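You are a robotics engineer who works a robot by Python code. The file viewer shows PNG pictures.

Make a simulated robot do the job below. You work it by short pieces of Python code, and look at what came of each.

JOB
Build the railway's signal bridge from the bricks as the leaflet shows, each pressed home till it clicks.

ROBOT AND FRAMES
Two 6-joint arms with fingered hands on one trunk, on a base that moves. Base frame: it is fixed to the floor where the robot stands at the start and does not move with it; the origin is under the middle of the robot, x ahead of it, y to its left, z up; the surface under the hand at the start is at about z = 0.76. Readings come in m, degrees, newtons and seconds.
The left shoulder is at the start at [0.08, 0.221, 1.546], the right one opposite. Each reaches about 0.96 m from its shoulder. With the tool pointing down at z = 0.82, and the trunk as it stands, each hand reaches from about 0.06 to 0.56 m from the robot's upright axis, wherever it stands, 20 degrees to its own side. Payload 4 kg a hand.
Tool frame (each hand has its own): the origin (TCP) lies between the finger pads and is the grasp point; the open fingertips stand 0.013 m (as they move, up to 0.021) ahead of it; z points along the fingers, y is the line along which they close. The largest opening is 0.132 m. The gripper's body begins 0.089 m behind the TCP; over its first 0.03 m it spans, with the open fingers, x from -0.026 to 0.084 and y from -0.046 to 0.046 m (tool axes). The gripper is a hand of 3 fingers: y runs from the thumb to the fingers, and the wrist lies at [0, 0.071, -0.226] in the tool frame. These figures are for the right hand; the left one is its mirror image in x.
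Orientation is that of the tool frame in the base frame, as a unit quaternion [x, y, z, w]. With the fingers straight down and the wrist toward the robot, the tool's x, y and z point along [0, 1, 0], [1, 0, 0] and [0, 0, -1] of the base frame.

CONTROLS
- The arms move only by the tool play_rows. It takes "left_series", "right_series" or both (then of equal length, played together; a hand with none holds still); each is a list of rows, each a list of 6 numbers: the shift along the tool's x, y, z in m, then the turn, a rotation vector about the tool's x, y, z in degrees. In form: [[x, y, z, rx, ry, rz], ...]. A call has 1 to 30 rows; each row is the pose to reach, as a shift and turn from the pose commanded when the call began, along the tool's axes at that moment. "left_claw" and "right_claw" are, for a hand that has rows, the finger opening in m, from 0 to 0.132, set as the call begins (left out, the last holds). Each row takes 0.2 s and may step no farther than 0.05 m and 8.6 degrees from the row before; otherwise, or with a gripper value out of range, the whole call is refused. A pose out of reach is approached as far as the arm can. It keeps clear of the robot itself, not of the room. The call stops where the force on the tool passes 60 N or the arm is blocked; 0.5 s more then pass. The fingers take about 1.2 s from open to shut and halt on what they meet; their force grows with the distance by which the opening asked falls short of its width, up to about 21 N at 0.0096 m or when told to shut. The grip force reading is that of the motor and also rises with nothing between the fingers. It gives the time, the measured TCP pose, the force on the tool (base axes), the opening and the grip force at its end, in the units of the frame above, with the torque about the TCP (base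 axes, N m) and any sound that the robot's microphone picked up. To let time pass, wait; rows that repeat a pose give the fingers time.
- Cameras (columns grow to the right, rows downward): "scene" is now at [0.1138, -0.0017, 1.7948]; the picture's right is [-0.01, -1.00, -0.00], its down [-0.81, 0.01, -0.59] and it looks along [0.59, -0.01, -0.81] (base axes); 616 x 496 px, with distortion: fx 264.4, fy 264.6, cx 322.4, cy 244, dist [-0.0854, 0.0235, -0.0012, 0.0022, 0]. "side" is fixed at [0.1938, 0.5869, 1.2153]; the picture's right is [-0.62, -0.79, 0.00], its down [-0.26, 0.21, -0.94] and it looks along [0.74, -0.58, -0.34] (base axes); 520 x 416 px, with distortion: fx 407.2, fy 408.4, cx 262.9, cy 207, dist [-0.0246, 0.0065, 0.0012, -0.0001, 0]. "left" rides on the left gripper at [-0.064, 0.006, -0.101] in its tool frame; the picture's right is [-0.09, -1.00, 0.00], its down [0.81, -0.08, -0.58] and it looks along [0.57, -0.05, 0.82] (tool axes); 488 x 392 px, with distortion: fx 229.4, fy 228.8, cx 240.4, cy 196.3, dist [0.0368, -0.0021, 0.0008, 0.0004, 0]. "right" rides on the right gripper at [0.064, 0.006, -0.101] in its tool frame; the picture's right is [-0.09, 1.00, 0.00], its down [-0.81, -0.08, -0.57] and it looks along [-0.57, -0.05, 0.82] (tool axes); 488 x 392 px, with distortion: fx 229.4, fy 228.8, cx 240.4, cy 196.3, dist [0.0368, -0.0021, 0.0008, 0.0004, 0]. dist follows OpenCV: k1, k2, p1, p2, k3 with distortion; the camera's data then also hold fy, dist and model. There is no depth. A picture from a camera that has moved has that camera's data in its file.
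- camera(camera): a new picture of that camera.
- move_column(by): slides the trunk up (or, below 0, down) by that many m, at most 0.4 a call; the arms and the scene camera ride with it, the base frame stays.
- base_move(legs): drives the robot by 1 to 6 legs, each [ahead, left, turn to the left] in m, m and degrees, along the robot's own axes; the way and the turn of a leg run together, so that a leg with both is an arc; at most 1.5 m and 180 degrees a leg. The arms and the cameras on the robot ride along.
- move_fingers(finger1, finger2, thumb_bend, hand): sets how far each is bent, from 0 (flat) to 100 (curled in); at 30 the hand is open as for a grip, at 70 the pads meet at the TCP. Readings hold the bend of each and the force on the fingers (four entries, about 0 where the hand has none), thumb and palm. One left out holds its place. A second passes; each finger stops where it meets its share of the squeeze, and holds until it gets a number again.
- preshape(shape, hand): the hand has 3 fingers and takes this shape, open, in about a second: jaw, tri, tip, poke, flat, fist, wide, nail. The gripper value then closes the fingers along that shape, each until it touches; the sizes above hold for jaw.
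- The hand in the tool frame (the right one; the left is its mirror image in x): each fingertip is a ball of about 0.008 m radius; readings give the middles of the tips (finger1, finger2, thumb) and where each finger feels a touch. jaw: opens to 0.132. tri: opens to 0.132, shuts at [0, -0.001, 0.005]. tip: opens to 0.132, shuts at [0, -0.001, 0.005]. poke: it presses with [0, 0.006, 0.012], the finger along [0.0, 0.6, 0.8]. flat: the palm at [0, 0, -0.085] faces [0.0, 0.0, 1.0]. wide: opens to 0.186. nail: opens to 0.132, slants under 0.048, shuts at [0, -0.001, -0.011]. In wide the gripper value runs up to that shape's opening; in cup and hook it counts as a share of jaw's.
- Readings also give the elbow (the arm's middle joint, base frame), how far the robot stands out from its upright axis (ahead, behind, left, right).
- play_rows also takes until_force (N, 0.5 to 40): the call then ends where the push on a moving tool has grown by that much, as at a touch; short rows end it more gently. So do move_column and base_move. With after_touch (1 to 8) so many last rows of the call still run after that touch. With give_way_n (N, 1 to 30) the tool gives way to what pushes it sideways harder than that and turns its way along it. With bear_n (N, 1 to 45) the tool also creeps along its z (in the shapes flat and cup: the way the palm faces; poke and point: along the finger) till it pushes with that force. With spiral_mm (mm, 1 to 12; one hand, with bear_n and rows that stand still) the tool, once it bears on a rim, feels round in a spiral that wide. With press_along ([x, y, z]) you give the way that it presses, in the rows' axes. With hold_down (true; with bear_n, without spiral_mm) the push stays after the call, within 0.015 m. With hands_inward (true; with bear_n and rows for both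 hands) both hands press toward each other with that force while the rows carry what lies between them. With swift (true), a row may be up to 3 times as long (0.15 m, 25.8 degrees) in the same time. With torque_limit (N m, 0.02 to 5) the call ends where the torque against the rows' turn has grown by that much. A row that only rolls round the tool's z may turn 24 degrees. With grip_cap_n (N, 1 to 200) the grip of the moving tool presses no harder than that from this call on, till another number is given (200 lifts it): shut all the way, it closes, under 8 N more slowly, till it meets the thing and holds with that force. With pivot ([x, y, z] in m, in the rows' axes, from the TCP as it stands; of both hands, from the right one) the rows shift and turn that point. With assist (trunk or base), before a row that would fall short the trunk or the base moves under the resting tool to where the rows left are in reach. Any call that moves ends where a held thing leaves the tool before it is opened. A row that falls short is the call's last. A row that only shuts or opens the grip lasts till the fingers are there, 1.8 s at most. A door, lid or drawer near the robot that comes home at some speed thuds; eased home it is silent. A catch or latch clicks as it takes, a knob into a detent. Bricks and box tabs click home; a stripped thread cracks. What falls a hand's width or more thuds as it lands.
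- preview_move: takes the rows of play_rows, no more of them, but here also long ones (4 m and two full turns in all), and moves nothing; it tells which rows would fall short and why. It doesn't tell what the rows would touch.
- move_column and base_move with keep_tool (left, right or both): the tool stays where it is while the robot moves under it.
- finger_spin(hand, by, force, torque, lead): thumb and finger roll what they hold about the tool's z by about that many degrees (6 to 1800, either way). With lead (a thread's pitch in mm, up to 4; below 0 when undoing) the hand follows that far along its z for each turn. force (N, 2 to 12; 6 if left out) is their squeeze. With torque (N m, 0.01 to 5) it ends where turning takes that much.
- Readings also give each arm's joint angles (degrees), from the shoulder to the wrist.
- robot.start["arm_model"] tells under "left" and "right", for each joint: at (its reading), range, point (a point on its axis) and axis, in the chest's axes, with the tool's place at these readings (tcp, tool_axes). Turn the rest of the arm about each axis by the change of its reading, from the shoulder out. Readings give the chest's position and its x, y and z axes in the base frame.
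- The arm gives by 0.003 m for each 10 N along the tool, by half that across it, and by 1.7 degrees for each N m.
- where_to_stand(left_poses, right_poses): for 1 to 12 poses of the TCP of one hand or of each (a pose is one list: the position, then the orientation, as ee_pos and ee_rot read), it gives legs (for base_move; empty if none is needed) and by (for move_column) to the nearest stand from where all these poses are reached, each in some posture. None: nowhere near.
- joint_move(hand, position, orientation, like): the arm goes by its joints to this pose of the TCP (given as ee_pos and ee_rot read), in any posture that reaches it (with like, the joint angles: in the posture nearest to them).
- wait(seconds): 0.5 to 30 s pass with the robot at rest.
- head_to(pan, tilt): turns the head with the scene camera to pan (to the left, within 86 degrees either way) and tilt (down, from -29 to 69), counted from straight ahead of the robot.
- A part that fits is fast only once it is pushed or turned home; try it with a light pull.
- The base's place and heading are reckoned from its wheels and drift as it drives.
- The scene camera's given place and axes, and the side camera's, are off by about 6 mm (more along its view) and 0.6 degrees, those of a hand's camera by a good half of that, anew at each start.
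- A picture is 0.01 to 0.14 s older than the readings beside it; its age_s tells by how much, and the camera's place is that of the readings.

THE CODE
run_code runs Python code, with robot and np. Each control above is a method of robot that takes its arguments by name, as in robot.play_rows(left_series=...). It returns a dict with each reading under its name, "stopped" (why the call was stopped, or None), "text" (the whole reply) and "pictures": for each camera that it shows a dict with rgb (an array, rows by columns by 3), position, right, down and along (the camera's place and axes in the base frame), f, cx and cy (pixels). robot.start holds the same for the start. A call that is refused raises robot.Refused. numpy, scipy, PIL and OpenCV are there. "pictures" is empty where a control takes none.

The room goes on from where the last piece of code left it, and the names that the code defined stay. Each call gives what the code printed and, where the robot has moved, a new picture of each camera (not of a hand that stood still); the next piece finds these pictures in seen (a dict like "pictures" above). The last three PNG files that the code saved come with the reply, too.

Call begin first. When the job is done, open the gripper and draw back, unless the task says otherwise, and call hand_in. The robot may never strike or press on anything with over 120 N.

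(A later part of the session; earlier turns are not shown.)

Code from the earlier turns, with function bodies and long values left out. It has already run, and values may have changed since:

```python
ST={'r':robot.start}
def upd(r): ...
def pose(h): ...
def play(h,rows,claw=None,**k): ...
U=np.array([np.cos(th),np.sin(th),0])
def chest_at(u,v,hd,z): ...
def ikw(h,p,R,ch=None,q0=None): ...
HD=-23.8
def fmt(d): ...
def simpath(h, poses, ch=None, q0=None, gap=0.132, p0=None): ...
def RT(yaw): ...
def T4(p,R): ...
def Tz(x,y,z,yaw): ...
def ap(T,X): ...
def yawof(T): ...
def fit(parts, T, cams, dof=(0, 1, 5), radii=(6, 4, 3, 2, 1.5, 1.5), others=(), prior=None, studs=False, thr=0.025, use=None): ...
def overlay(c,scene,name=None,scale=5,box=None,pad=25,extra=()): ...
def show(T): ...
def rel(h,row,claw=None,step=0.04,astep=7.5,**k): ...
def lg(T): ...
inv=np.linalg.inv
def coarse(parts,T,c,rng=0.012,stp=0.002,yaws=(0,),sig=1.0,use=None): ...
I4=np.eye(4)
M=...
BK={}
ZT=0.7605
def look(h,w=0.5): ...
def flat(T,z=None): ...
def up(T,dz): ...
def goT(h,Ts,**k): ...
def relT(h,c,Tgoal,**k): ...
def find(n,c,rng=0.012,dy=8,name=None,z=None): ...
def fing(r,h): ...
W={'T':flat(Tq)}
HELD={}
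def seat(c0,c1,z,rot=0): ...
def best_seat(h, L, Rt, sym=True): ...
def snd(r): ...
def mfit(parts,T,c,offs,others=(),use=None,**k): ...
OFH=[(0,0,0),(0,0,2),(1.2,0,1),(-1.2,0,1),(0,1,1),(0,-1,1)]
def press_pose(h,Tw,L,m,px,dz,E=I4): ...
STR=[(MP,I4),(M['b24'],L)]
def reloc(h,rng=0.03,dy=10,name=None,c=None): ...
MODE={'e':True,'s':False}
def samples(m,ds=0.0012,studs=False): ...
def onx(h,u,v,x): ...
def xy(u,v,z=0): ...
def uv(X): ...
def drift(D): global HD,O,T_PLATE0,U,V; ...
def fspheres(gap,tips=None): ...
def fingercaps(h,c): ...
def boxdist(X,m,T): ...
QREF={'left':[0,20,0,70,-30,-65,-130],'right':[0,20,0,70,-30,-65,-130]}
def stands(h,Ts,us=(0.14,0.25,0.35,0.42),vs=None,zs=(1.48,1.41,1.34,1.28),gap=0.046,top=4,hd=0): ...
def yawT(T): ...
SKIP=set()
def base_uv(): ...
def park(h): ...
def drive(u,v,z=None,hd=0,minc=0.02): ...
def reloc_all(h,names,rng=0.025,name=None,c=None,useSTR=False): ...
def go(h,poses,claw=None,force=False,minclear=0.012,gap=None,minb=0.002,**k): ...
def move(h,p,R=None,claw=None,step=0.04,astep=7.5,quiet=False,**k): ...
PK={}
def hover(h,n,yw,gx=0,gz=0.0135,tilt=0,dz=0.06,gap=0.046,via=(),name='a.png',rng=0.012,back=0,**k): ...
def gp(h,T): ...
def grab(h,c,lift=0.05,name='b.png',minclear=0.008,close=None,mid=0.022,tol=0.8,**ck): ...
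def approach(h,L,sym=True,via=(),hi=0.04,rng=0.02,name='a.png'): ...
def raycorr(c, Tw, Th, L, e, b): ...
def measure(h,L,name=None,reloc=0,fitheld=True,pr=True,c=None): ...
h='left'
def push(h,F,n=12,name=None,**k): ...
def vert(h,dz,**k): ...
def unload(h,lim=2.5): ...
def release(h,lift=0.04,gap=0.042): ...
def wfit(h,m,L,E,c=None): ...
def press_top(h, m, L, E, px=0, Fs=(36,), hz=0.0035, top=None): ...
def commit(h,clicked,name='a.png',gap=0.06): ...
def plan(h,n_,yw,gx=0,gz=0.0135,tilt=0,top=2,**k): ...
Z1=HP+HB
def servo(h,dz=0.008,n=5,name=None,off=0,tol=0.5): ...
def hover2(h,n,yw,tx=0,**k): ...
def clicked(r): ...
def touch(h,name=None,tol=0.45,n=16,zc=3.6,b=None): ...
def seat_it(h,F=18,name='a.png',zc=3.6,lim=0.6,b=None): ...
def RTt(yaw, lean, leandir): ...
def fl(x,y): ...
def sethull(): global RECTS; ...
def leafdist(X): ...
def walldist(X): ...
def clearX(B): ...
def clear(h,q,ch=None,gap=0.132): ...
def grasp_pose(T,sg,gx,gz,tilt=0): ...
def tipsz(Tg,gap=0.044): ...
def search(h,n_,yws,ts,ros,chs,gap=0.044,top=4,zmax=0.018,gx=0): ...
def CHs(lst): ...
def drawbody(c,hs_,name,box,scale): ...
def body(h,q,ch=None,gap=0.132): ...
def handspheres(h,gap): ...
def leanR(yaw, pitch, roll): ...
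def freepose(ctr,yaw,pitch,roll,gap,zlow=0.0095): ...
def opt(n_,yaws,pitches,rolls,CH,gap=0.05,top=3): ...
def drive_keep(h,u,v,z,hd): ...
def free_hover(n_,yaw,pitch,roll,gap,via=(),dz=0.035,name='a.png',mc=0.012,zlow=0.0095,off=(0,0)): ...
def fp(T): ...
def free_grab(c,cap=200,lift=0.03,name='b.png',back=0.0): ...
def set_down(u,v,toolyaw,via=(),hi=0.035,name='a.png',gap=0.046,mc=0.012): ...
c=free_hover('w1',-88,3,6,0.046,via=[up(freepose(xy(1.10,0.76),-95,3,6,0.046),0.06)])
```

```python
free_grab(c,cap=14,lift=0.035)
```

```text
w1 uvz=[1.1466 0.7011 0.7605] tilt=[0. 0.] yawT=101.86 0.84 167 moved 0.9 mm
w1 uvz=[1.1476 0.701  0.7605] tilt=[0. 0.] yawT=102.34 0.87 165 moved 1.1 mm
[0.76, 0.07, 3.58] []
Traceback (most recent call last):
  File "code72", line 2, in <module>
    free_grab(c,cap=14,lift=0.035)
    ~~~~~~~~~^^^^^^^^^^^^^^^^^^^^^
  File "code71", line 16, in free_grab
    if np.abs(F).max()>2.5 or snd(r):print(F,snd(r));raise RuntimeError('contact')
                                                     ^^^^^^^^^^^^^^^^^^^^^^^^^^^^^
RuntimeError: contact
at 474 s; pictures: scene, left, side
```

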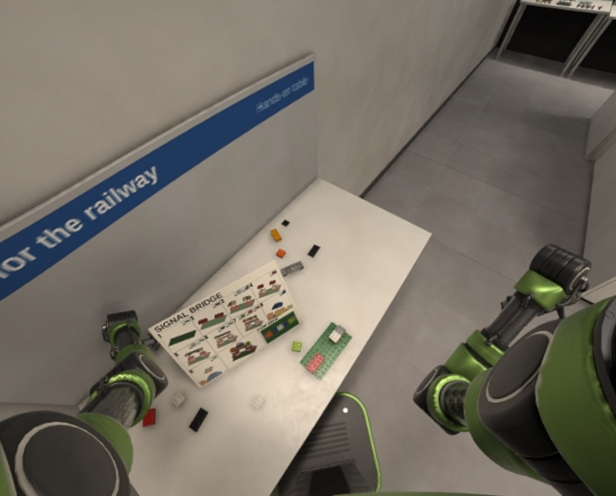

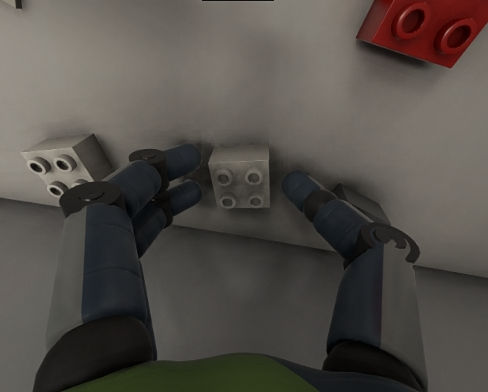

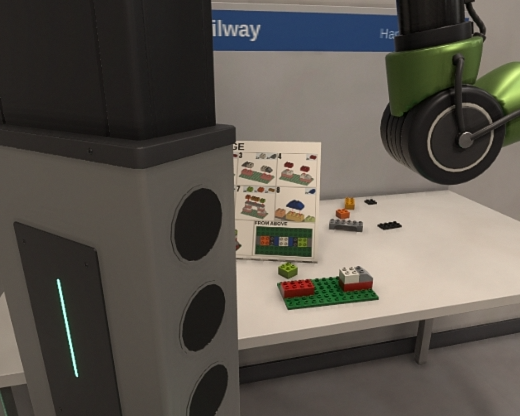

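```python
r=ST['r'];print(fing(r,h),r.get('left_touch'),tipsz(T4(*pose(h)),0.046),r['left_wrist_torque'])
def close_held(cap=200,lift=0.03,name='b.png',back=0.0):
    p=PK[h];n_=p['n'];m=M[BK[n_]['k']];T=BK[n_]['T']
    r=play(h,[[0]*6]*8,0.0,grip_cap_n=cap);print(fing(r,h),snd(r))
    c=look(h);Tc,s=coarse([(m,I4)],T,c,0.004,0.001,np.arange(-24,25,3));Th,inf=fit([(m,I4)],Tc,[c],dof=range(6),radii=(3,2,1.5,1.2),prior=[3,3,0.7,3,3,5]);TH=inv(c['tool'])@Th
    print('closed',show(Th),inf['inl'])
    if lift:
        rel(h,np.r_[pose(h)[1].T@(np.array([0,0,lift])-U*back),0,0,0],step=0.005)
        c=look(h);Th,inf=mfit([(m,I4)],c['tool']@TH,c,OFH+[(0,0,-2)],dof=range(6),radii=(4,3,2,1.5,1.2),prior=[3,3,1,3,3,3]);print('lifted',show(Th),inf['inl'],ST['r'][h+'_finger_gap'])
    overlay(c,[(m,Th)],name,7,pad=35)
    if inf['inl']<0.45 or ST['r'][h+'_finger_gap']<0.02:raise RuntimeError('not held well')
    HELD[h]=dict(n=n_,m=m,TH=inv(c['tool'])@Th,k=BK[n_]['k']);BK.pop(n_)
def free_down(c):
    p=PK[h];n_=p['n'];m=M[BK[n_]['k']];T=BK[n_]['T']
    SKIP.add(n_);Tg=fp(T);ok,mm,cl,q,w=simpath(h,[(Tg[:3,3],Tg[:3,:3])],gap=p['gap']);SKIP.discard(n_)
    if not ok or min(cl['leaf'],cl['back'])<p['mc'] or cl['bricks']<0.001:print(fmt(cl));raise RuntimeError('refused')
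    for dz in(0.018,0.004,0):
        r=relT(h,c,up(fp(T),dz),step=0.004);c=look(h);F=ST['r'][h+'_mean force']
        if np.abs(F).max()>2.5 or snd(r):
            print(F,snd(r),fing(ST['r'],h))
            if dz>0 or np.abs(F[:2]).max()>2.5:raise RuntimeError('contact')
            vert(h,F[2]*0.0003+0.0005);c=look(h)
        T,inf=find(n_,c,0.003,2)
        if inf['inl']<0.45:overlay(c,[(m,T)],'bad.png',7,pad=35);raise RuntimeError('poor fit')
        BK[n_]['T']=T
    print('at grasp',lg(inv(c['tool'])@fp(T)).round(1))
vert(h,0.0018);r=upd(robot.wait(seconds=0.6));print(r['left_mean force'])
assert abs(r['left_mean force'][2])<2
close_held(14,0.035)
```

```text
gap=0.045 gf=0.2 ff=[0.0, 0.1, 0.1, 0.1, 3.6, 0.0] tips=[[-0.0119, 0.0311, 0.0053], [0.0123, 0.0301, 0.0048], [0.0006, -0.0326, 0.0042]] F=[0.5, -0.4, 3.2] [None, None, [-0.0046, -0.0348, 0.0148]] [0.0158 0.0144 0.0104] [0.13, -0.05, 0.0]
[-0.08, 0.18, 0.31]
gap=0.0285 gf=14.1 ff=[6.4, 6.3, 0.0, 0.0, 12.7, 0.0] tips=[[-0.0123, 0.0221, 0.0052], [0.0122, 0.0216, 0.0049], [-0.0002, -0.0221, 0.0031]] F=[-0.1, -0.2, -0.7] []
closed uvz=[1.1456 0.7008 0.7606] tilt=[ 0.51 -0.41] yawT=92.79 0.89
lifted uvz=[1.1451 0.7018 0.7966] tilt=[ 0.39 -0.84] yawT=92.96 0.99 0.0285
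at 481 s; pictures: scene, left, side, b.png
```

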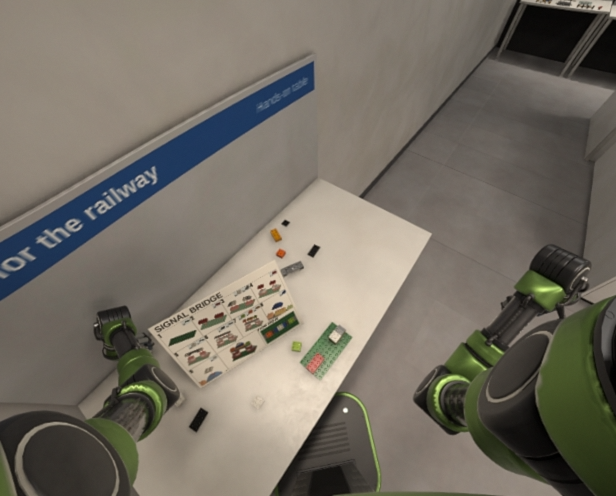

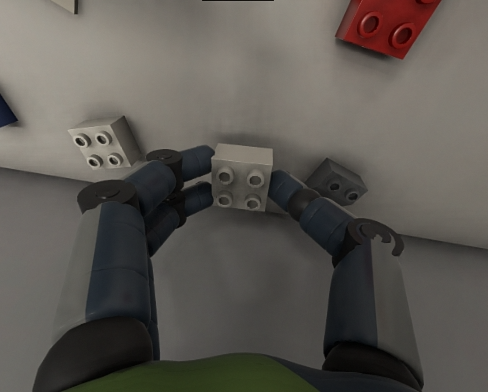

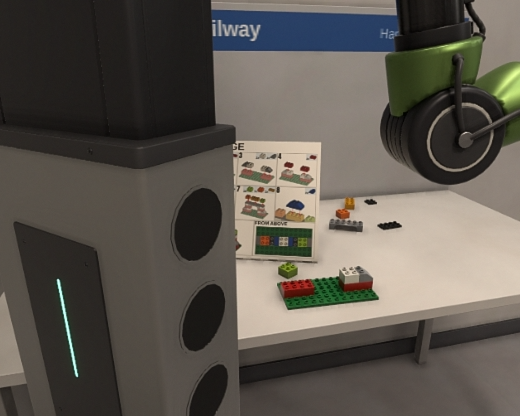

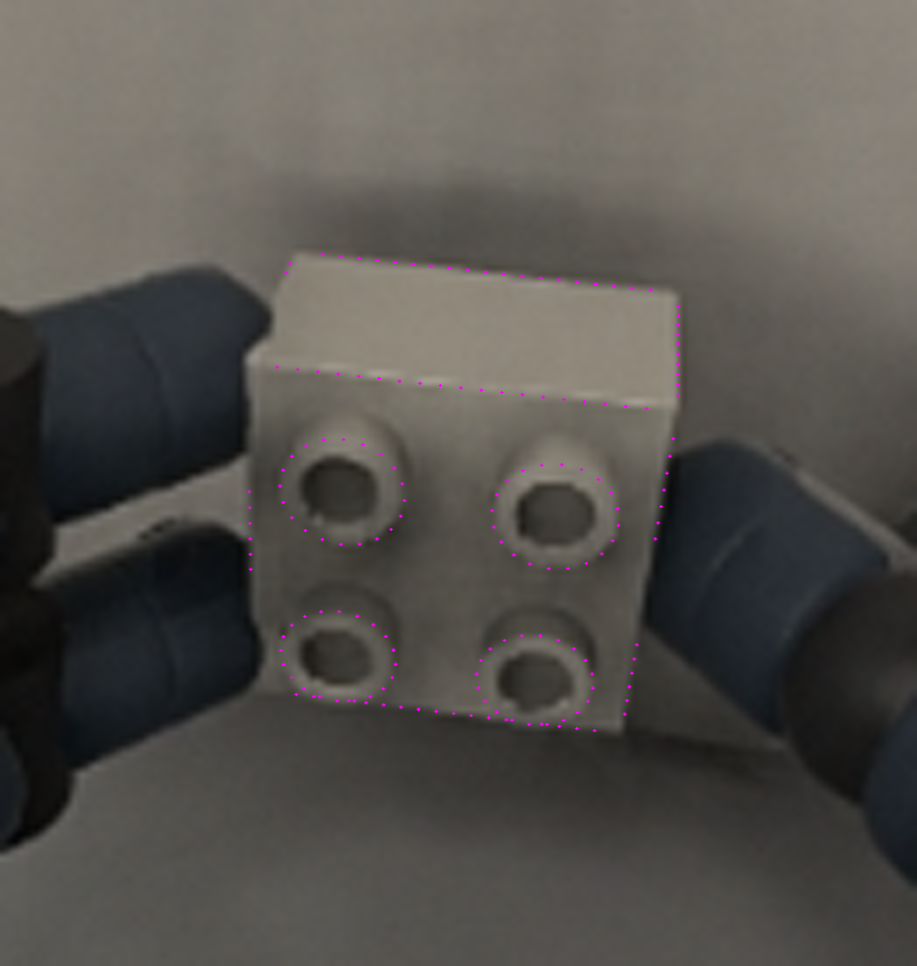

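```python
R_=pose(h)[1]
set_down(0.86,0.885,-120,via=[T4(xy(1.11,0.77,0.835),R_),T4(xy(1.0,0.86,0.84),leanR(-105,2,6))],name='b.png')
c=free_hover('greyL',-111,9,0,0.044,via=[T4(xy(0.9,0.87,0.85),leanR(-115,0,0)),T4(xy(1.11,0.78,0.845),leanR(-111,9,0))],off=(-0.003,0),zlow=0.009)
print(tipsz(fp(BK['greyL']['T']),0.032))
```

```text
down ["stopped in row 9 (left hand): the force on the tool changed by as much as was asked; the commanded pose now lies on the row's line, as far along as the tool got"] [0.8614 0.8857 0.7589]
w1 uvz=[0.8601 0.8857 0.7605] tilt=[0. 0.] yawT=62.22 0.48 101 moved 1.3 mm
greyL uvz=[1.1674 0.7688 0.7605] tilt=[0. 0.] yawT=-21.13 0.93 165 moved 1.8 mm
descent True 29 leaf=0.057 back=0.021 wall=0.255 table=0.001 bricks=0.050 [0.22, 0.02, 0.18] 1.5195
[0.0128 0.009  0.0119]
at 503 s; pictures: scene, left, side, b.png, a.png
```

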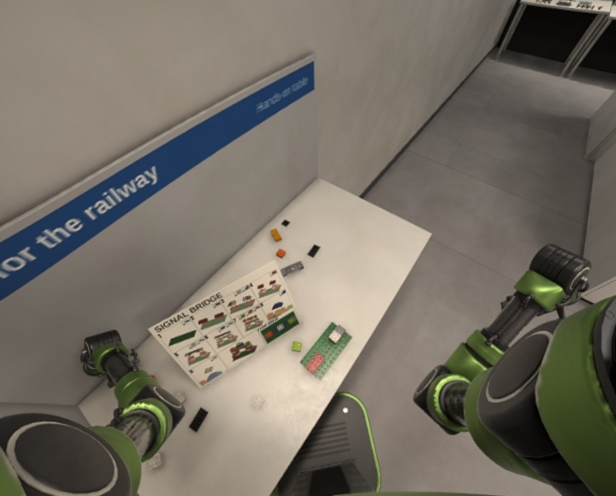

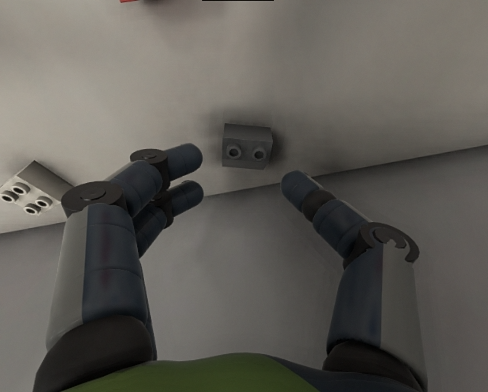

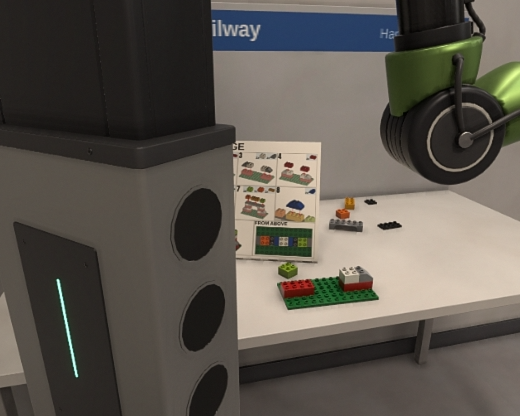

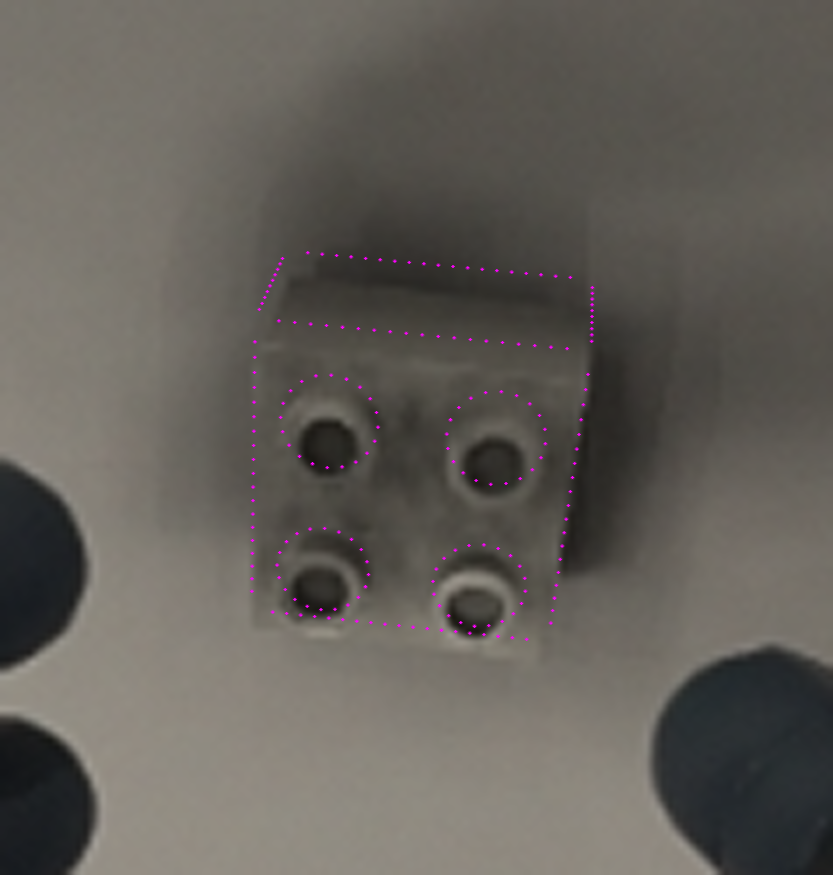

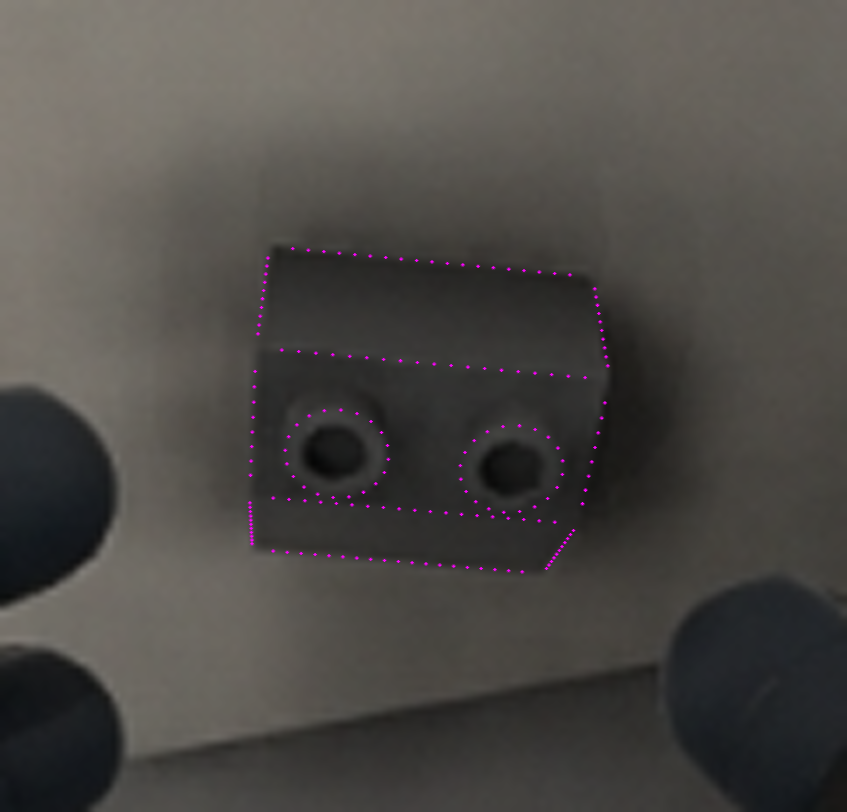

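```python
def find(n,c,rng=0.012,dy=8,name=None,z=None):
    m=M[BK[n]['k']];T=flat(BK[n]['T'],z);MODE['s']=n.startswith('w')
    try:
        T,s=coarse([(m,I4)],T,c,rng,0.001 if rng<0.016 else 0.0015,np.arange(-dy,dy+.1,2))
        T,inf=fit([(m,I4)],T,[c],radii=(3,2,1.5,1.5),dof=(0,1,2,5),prior=[9,9,0.1,9,9,30],thr=0.015)
    finally:MODE['s']=False
    print(n,show(T),inf['inl'],inf['n'],'moved %.1f mm'%(1e3*np.linalg.norm((T-BK[n]['T'])[:2,3])))
    if name:overlay(c,[(m,T)],name,7,pad=35)
    return T,inf
PK[h]['a']=(-111,6.5,0);PK[h]['off']=(-0.0022,0);PK[h]['zlow']=0.0088
free_down(c);close_held(200,0.035,back=0.01)
Tg=W['T']@seat(0,1,Z1,180)@inv(HELD[h]['TH']);print(yawT(Tg))
QREF['left']=[0,30,0,50,0,-100,0];SKIP.add('STR')
stands(h,[Tg,up(Tg,0.06)],us=(0.1,0.17,0.24),vs=(0.0,0.1,0.2,0.3),zs=(1.57,1.52),top=5);SKIP.clear()
QREF['left']=[0,20,0,70,-30,-65,-130]
```

```text
greyL uvz=[1.1666 0.7701 0.7605] tilt=[0. 0.] yawT=-21.13 0.92 172 moved 1.5 mm
greyL uvz=[1.1662 0.7695 0.7605] tilt=[0. 0.] yawT=-21.08 0.93 164 moved 0.7 mm
greyL uvz=[1.1662 0.7702 0.7605] tilt=[0. 0.] yawT=-20.84 0.92 163 moved 0.7 mm
at grasp [-0.5 -1.  -0.4  0.5 -0.1 -0.3]
gap=0.0273 gf=20.5 ff=[11.3, 11.1, 0.0, 0.0, 20.6, 0.0] tips=[[-0.0122, 0.0229, 0.0046], [0.0119, 0.022, 0.0057], [0.0, -0.0209, 0.0033]] F=[0.4, -0.8, 1.1] []
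closed uvz=[1.1659 0.7686 0.7606] tilt=[1.54 0.05] yawT=-19.25 0.89
lifted uvz=[1.1586 0.7682 0.7949] tilt=[ 1.54 -0.06] yawT=-19.47 0.88 0.0273
-5.641335215564226
  u=0.17 v=0.00 z=1.57 margin=8 leaf=0.111 back=0.464 wall=0.681 table=0.027 bricks=0.036 [  16.   17.    0.   56.  -19. -107.  -19.]
  u=0.24 v=0.00 z=1.57 margin=5 leaf=0.111 back=0.463 wall=0.682 table=0.027 bricks=0.036 [  19.    5.    0.   72.  -21. -110.  -23.]
  u=0.17 v=0.10 z=1.57 margin=4 leaf=0.111 back=0.468 wall=0.681 table=0.027 bricks=0.036 [   4.   14.    0.   61.  -12. -111.   -7.]
  u=0.17 v=0.20 z=1.57 margin=2 leaf=0.111 back=0.465 wall=0.597 table=0.027 bricks=0.036 [  -9.   15.    0.   59.   -3. -113.    6.]
  u=0.10 v=0.10 z=1.52 margin=0 leaf=0.111 back=0.468 wall=0.681 table=0.027 bricks=0.036 [   3.   24.    0.   54.  -12. -115.   -8.]
at 513 s; pictures: scene, left, side, b.png
```

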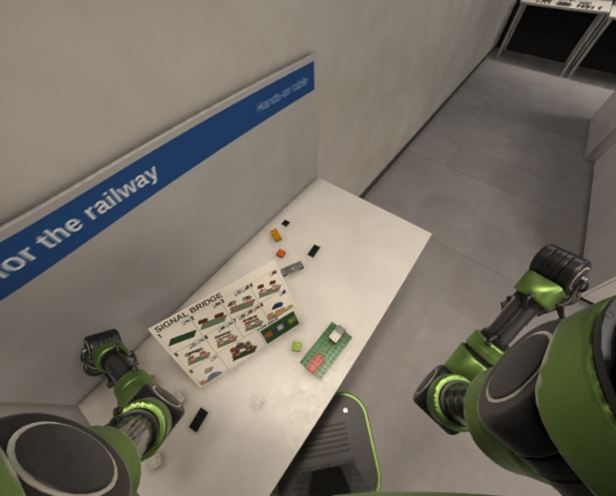

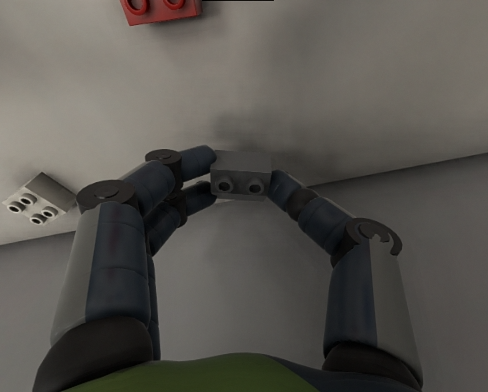

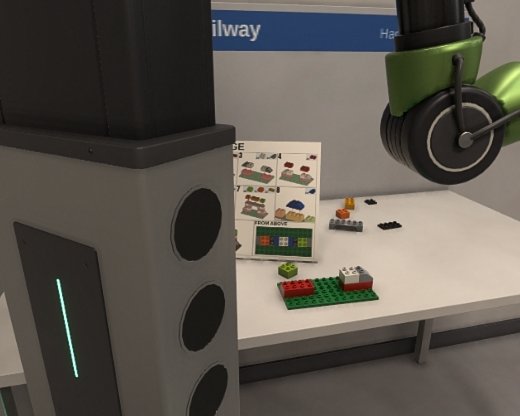

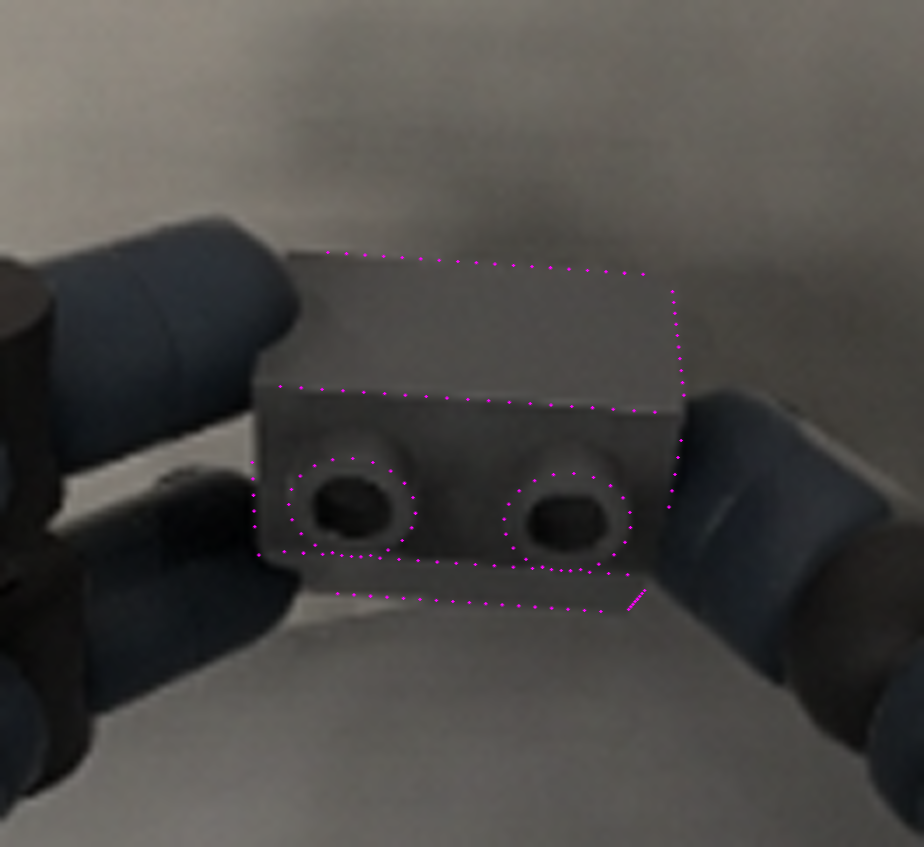

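```python
goT(h,[T4(xy(1.08,0.80,0.86),leanR(-111,5,0)),T4(xy(0.90,0.82,0.92),RT(-125))],step=0.025)
drive_keep(h,0.36,0.58,1.52,-45)
drive_keep(h,0.34,0.58,1.52,0)
drive(0.13,0.56)
go(h,[(xy(0.62,0.80,0.92),RT(-125))])
drive(0.13,0.03,1.57)
Tg=W['T']@seat(0,1,Z1,180)@inv(HELD[h]['TH'])
ps=[(xy(0.60,0.40,0.90),RT(-100)),(xy(0.61,0.42,0.86),RT(-50)),(up(Tg,0.04)[:3,3],Tg[:3,:3])]
print(simpath(h,ps,gap=0.032)[:2],fmt(simpath(h,ps,gap=0.032)[2]))
```

```text
keep check 29 leaf=0.149 back=0.266 wall=0.214 table=0.147 bricks=0.127
[]
stand [0.3603 0.5732] -45.7 1.5175 tool [0.9031 0.8169 0.9191] [62.6, -12.5, 0.0, 109.1, -26.1, -65.8, -137.6]
keep check 34 leaf=0.147 back=0.262 wall=0.214 table=0.146 bricks=0.126
[]
stand [0.3397 0.5856] 0.1 1.518 tool [0.9019 0.8213 0.9182] [-5.6, 9.4, 0.0, 85.5, -35.2, -75.9, -116.6]
stand (array([0.1302, 0.5566]), -25.4) 1.5173
stand (array([0.1348, 0.0321]), -25.2) 1.5688
(np.True_, np.float64(15.296635241855952)) leaf=0.137 back=0.466 wall=0.618 table=0.067 bricks=0.038
at 534 s; pictures: scene, right, left, side
```

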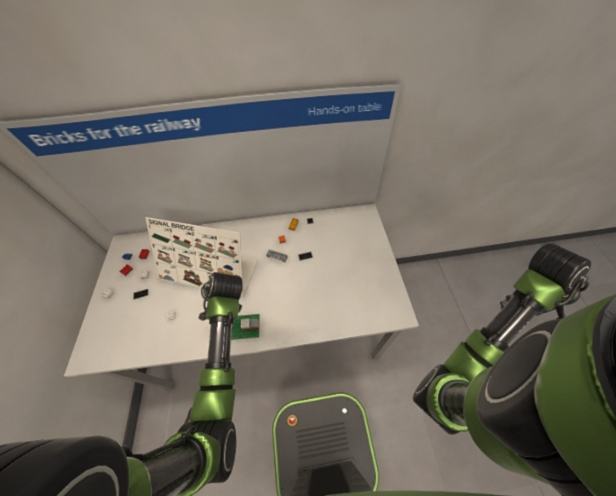

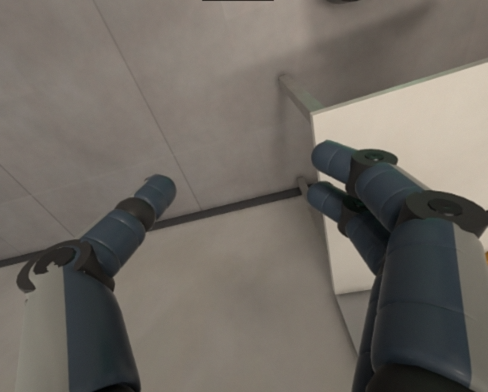

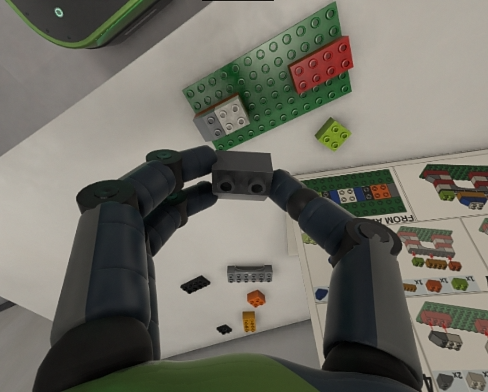

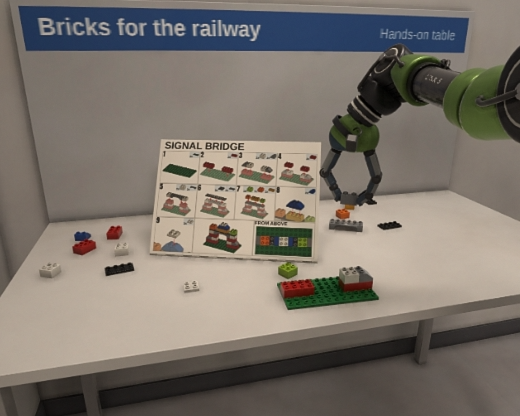

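```python
c=reloc_all(h,[],useSTR=True)
def approach(h,L,sym=True,via=(),hi=0.04,rng=0.02,name='a.png',yw=180):
    Rt=RT(yw);L=best_seat(h,L,Rt,sym);H=HELD[h]
    goal=W['T']@L@Tz(0,0,hi,0)@inv(H['TH'])
    if abs((yawT(goal)-yw+180)%360-180)>30:raise RuntimeError('wrong way round')
    goT(h,list(via)+[goal],minb=0.01)
    c=look(h);T0=W['T'].copy()
    Tw,s=coarse(STR,flat(T0),c,rng,0.002,np.arange(-3,3.1,0.75));W['T']=Tw
    c,Tw,Th,e=measure(h,L,name,c=c);D=W['T']@inv(T0);W['T']=T0;drift(D);print('map shift',lg(inv(T0)@D@T0).round(1))
    H['L']=L;return L
L=approach(h,seat(0,1,Z1,180),sym=False,yw=0,via=[T4(*p) for p in ps[:2]],rng=0.008,name=None)
e=servo(h,0.007,name='a.png')
ck,e=seat_it(h,name='b.png')
```

```text
map shift [ 4.4 -0.5  0.   0.   0.  -0.3] 0.87 1277
err [ 3.66  0.65 41.23  0.13  0.5   0.13] inl 1.0 367 0.82 zpl 0.7597 F [0.14, 0.1, 0.15]
map shift [ 1.3 -1.   0.   0.   0.   0. ]
err [ 3.72  0.61 41.3   0.06  0.55  0.12] inl 1.0 366 0.83 zpl 0.7597 F [-0.11, 0.0, 0.3]
err [-0.94 -0.71 12.08  0.03  0.04  0.13] inl 0.97 291 0.81 zpl 0.7605 F [-0.05, 0.06, 0.22]
['left hand out of reach, approached as far as the arm can: row 1 (row 1: the arm is stretched; short by 0.006 m and 0.0 degrees)'] [0.2, -0.4, 0.3]
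Traceback (most recent call last):
  File "code77", line 13, in <module>
    e=servo(h,0.007,name='a.png')
  File "code56", line 10, in servo
    if snd(r) or abs(r[h+'_ft_force'][2])>4:print(snd(r),r[h+'_ft_force']);raise RuntimeError('contact')
                                                                           ^^^^^^^^^^^^^^^^^^^^^^^^^^^^^
RuntimeError: contact
at 543 s; pictures: scene, left, side, a.png
```

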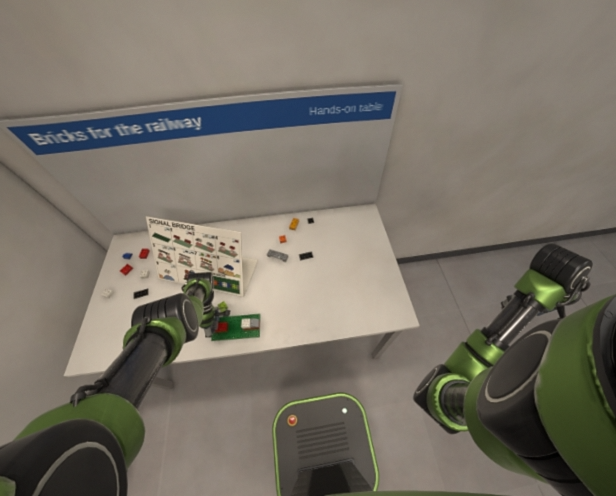

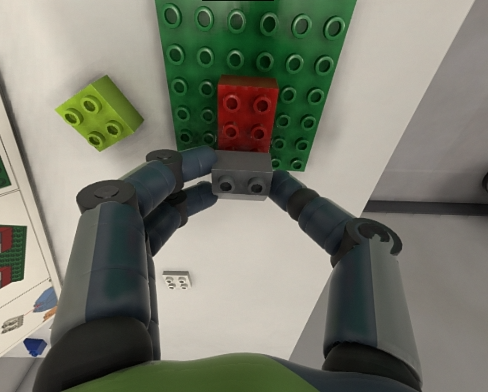

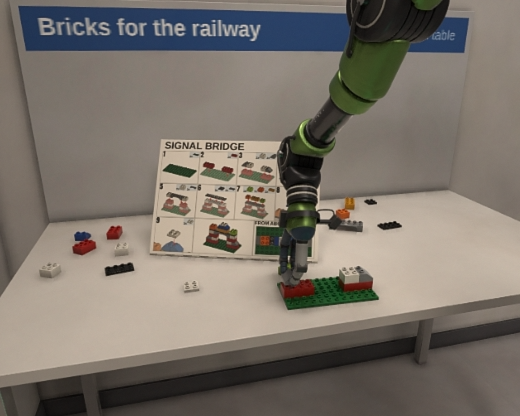

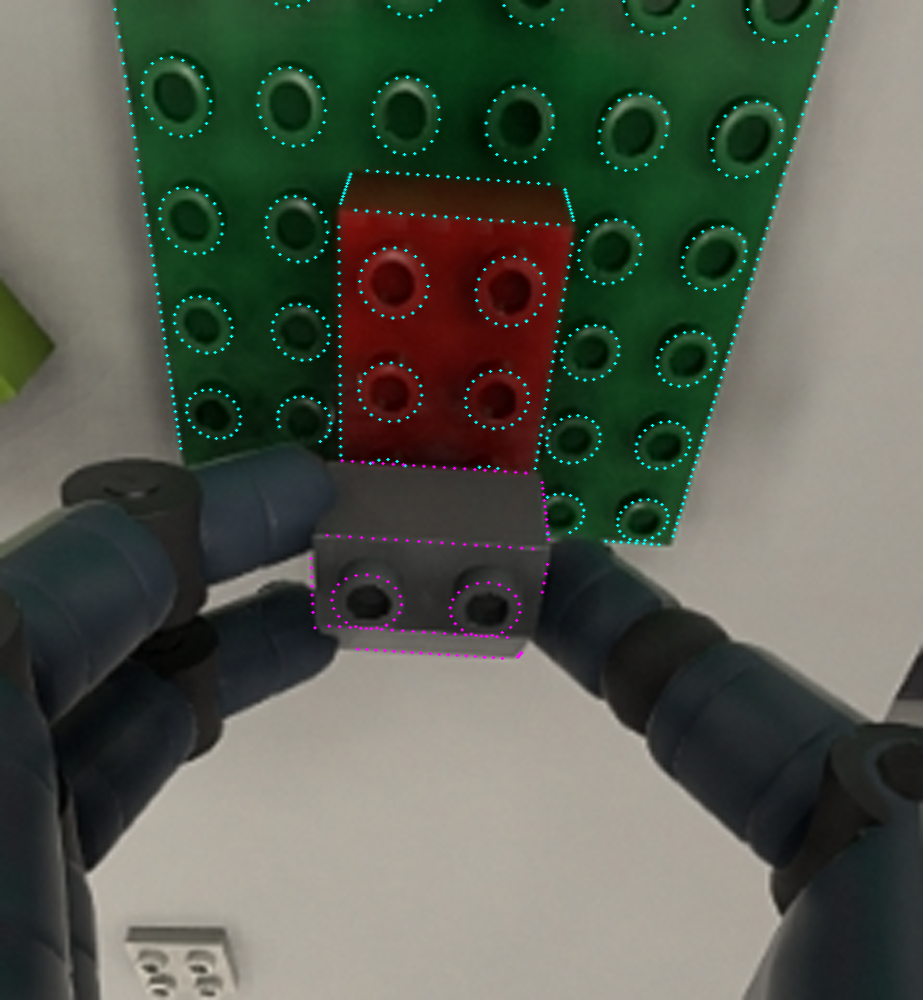

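```python
print(ST['r']['left_joint angles'])
vert(h,0.03);(bu,bv),_=base_uv()
drive_keep(h,bu+0.02,bv,1.535,0)
Tg=W['T']@L@inv(HELD[h]['TH']);print(ikw(h,up(Tg,-0.008)[:3,3],Tg[:3,:3]))
L=approach(h,seat(0,1,Z1,180),sym=False,yw=0,rng=0.008,name=None,hi=0.03)
e=servo(h,0.007,name='a.png')
ck,e=seat_it(h,name='b.png')
```

```text
[11.4, 37.6, 0.0, 11.1, -15.6, -84.8, -8.1]
keep check 4 leaf=0.126 back=0.463 wall=0.684 table=0.070 bricks=0.045
[]
stand [0.1517 0.0266] 0.0 1.5356 tool [0.633  0.3793 0.844 ] [11.9, 17.1, 0.0, 59.2, -17.0, -111.2, -16.2]
(array([ 12.0961,  24.4516,   0.    ,  37.8135, -16.2795, -97.8902, -12.4787]), np.float64(1.1189488133535626e-05), np.float64(17.109805334016983))
err [ 0.8  -1.   30.14 -0.03  0.08  0.15] inl 1.0 325 0.82 zpl 0.7608 F [-0.04, -0.12, 0.1]
map shift [0.5 0.5 0.  0.  0.  0.1]
err [ 0.84 -0.98 30.22 -0.08  0.12  0.17] inl 0.99 325 0.84 zpl 0.7608 F [-0.35, -0.03, -0.05]
err [-1.03  0.97  5.92 -0.13  0.01 -0.38] inl 0.94 273 0.85 zpl 0.7595 F [0.21, 0.27, -0.17]
err [-0.03 -0.24  7.64 -0.14  0.02  0.08] inl 0.92 288 0.83 zpl 0.7607 F [0.06, -0.04, 0.22]
(0.75 -1.22 6.9|-0.2) (-0.28 -0.20 6.2|0.6) (-0.48 -0.17 5.1|0.2) (-0.15 -0.33 4.6|0.5) (-0.13 -0.35 4.2|1.4) (-0.08 -0.35 3.9|3.9)
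touch [-0.08 -0.35  3.93 -0.2  -0.34 -0.24] F 3.9
corrected [ 0.38 -0.32]
push 18 ['heard: click'] [-1.93, 1.47, 14.89] 0.0277
err [ 0.26 -0.36  0.25 -0.13 -1.06 -0.46] inl 0.93 266 0.96 zpl 0.7595 F [-1.97, 2.04, 19.8]
at 566 s; pictures: scene, right, left, side, a.png, b.png
```

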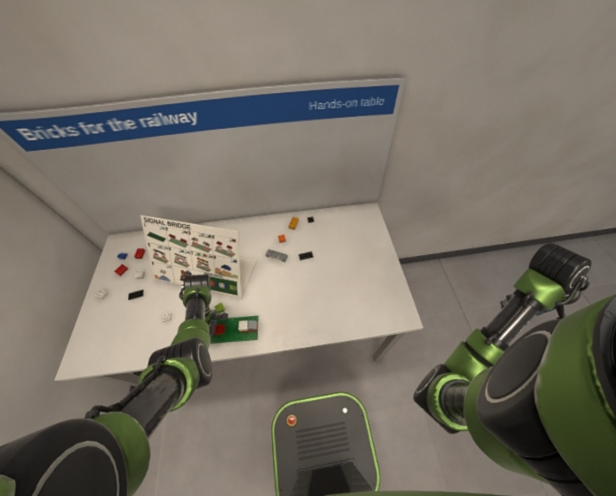

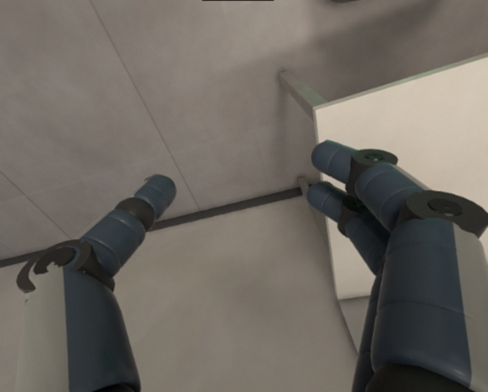

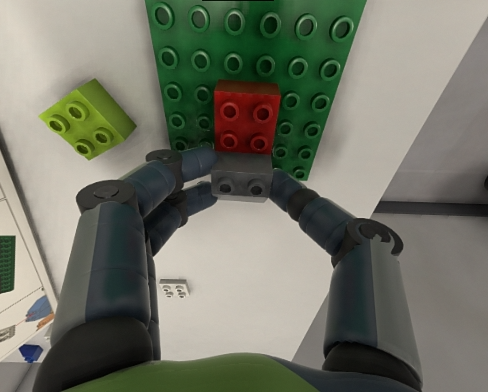

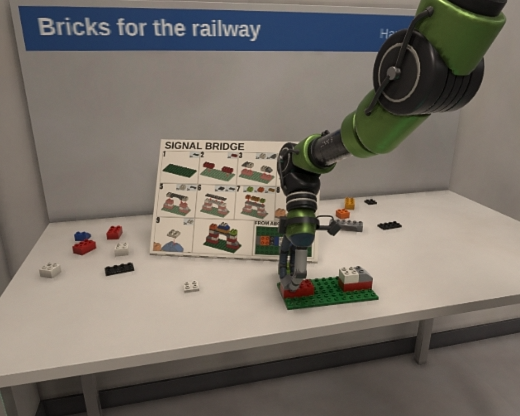

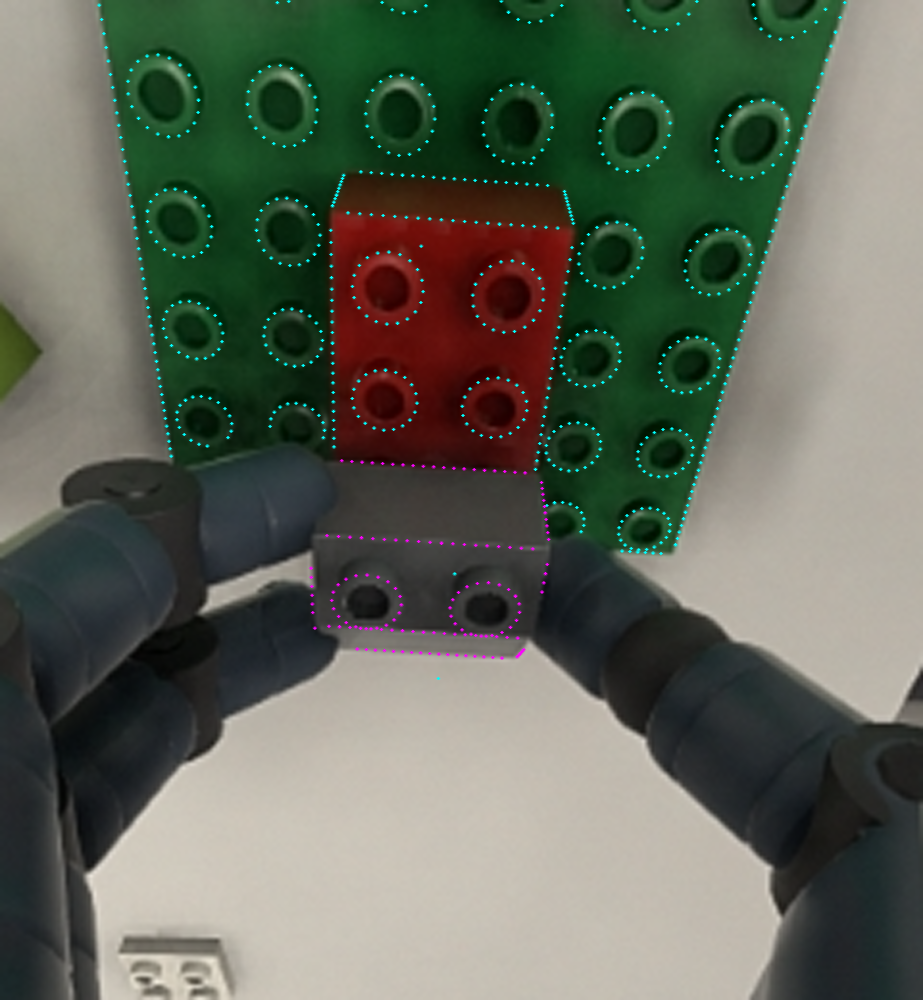

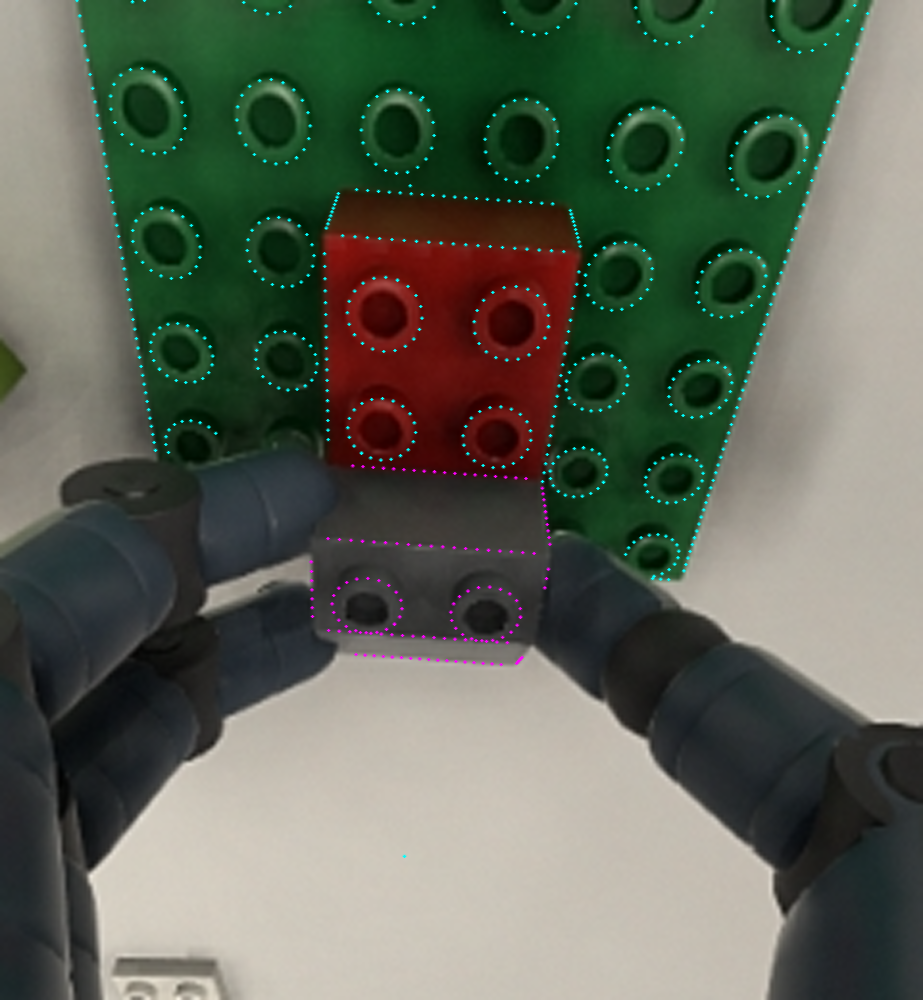

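```python
release(h,0.035);E=commit(h,True,name=None)
go(h,[(xy(0.62,0.43,0.85),RT(-50)),(xy(0.60,0.40,0.92),RT(-120)),(xy(0.60,0.28,0.99),RT(-130))])
for n_,yw in(('w2',-93),('w2',-180),('w1',-120),('red2',-130),('red3',-99),('blue1',-105)):
    plan(h,n_,yw,us=(0.22,0.3,0.38),vs=(0.4,0.5,0.6),zs=(1.45,1.41,1.36),top=2)
```

```text
released at 2.07 [] [0.31, 0.06, 0.98] 0.043
seat err [ 0.32 -0.18  0.06 -0.01 -0.55 -0.07] inl 0.93 0.95 176
placed greyL 5 plate from start 28.6 mm
left w2 -93 tilt 0
  u=0.30 v=0.40 z=1.41 margin=28 leaf=0.015 back=0.235 wall=0.292 table=0.006 bricks=0.044 [  4.  28.   0.  64. -40. -87. -97.]
  u=0.38 v=0.40 z=1.45 margin=28 leaf=0.015 back=0.235 wall=0.292 table=0.006 bricks=0.044 [  5.  14.   0.  78. -40. -87. -98.]
left w2 177 tilt 0
  u=0.38 v=0.60 z=1.45 margin=2 leaf=0.047 back=0.207 wall=0.197 table=0.006 bricks=0.031 [ -12.    5.    0.   90.   -7.  -56. -170.]
  u=0.38 v=0.60 z=1.41 margin=1 leaf=0.047 back=0.207 wall=0.197 table=0.006 bricks=0.031 [ -12.    5.    0.   97.   -6.  -62. -171.]
left w1 -118 tilt 0
  u=0.22 v=0.40 z=1.41 margin=29 leaf=0.174 back=0.311 wall=0.145 table=0.006 bricks=0.069 [  21.   30.    0.   61.  -29.  -62. -132.]
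  u=0.22 v=0.40 z=1.36 margin=36 leaf=0.174 back=0.311 wall=0.145 table=0.006 bricks=0.069 [  21.   30.    0.   69.  -27.  -69. -136.]
left red2 -129 tilt 0
  u=0.30 v=0.40 z=1.36 margin=31 leaf=0.109 back=0.190 wall=0.199 table=0.006 bricks=0.031 [  15.   31.    0.   67.  -24.  -66. -141.]
  u=0.30 v=0.50 z=1.41 margin=34 leaf=0.112 back=0.190 wall=0.199 table=0.006 bricks=0.031 [   5.   28.    0.   64.  -30.  -65. -128.]
left red3 -99 tilt 0
  u=0.38 v=0.40 z=1.36 margin=30 leaf=0.013 back=0.118 wall=0.266 table=0.006 bricks=0.024 [   7.   34.    0.   62.  -39.  -85. -106.]
  u=0.38 v=0.50 z=1.36 margin=23 leaf=0.012 back=0.118 wall=0.266 table=0.006 bricks=0.024 [ -3.  34.   0.  63. -40. -92. -99.]
left blue1 -106 tilt 0
  u=0.38 v=0.40 z=1.36 margin=27 leaf=0.095 back=0.115 wall=0.183 table=0.006 bricks=0.016 [  15.   37.    0.   58.  -35.  -75. -117.]
  u=0.38 v=0.50 z=1.36 margin=33 leaf=0.095 back=0.115 wall=0.183 table=0.006 bricks=0.016 [   5.   33.    0.   64.  -37.  -82. -111.]
at 579 s; pictures: scene, left, side
```

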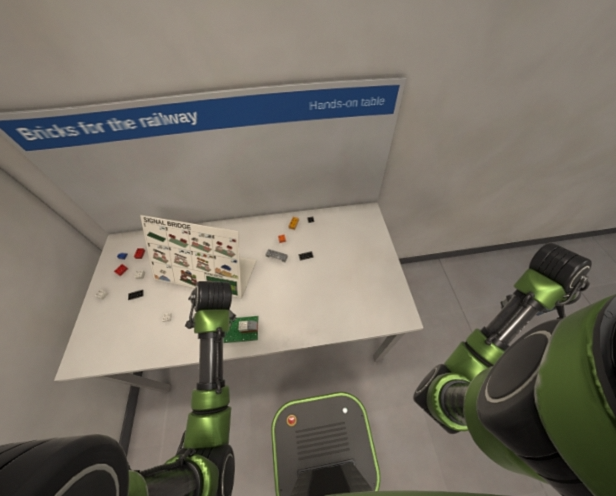

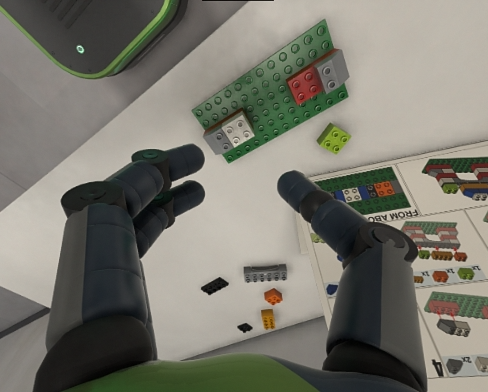

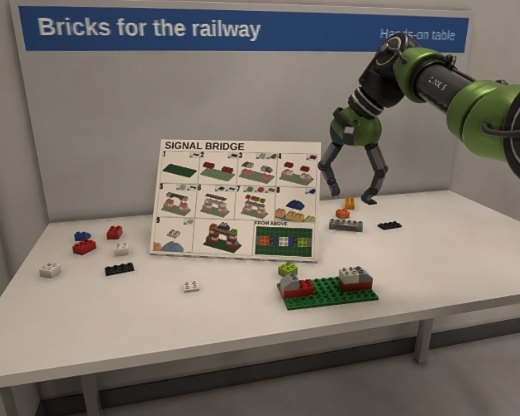

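```python
drive(0.15,0.44);drive(0.21,0.44,1.42)
go(h,[(xy(0.78,0.80,0.90),RT(-120))])
c=reloc_all(h,'blue1 red2 red3 w2 blackL'.split())
c=hover2(h,'w1',-120,tx=0.002,gz=0.012,name='a.png')
grab(h,c,tol=0.7)
```

```text
stand (array([0.153 , 0.4473]), -25.6) 1.5356
stand (array([0.2067, 0.4396]), -25.6) 1.4198
map shift [ 4.7 -2.   0.   0.   0.  -0.3] 0.82 574
w1 uvz=[0.8593 0.8848 0.7605] tilt=[0. 0.] yawT=151.69 0.88 200 moved 1.2 mm
w1 uvz=[0.8607 0.8839 0.7605] tilt=[0. 0.] yawT=151.85 0.83 200 moved 1.7 mm
at grasp [-0.4 -0.   0.5 -0.4  0.1  0. ] [0.2, 0.0, 0.9]
gap=0.0305 gf=21.0 ff=[9.5, 8.9, 0.0, 0.0, 18.6, 0.0] tips=[[-0.012, 0.0216, 0.0049], [0.0123, 0.0207, 0.0035], [-0.0003, -0.0206, 0.0015]] F=[-0.4, -0.5, 0.6] []
held [-0.18  0.48  0.61  1.53  0.38  0.83] 0.92 96 0.0305 []
at 599 s; pictures: scene, right, left, side, a.png, b.png
```

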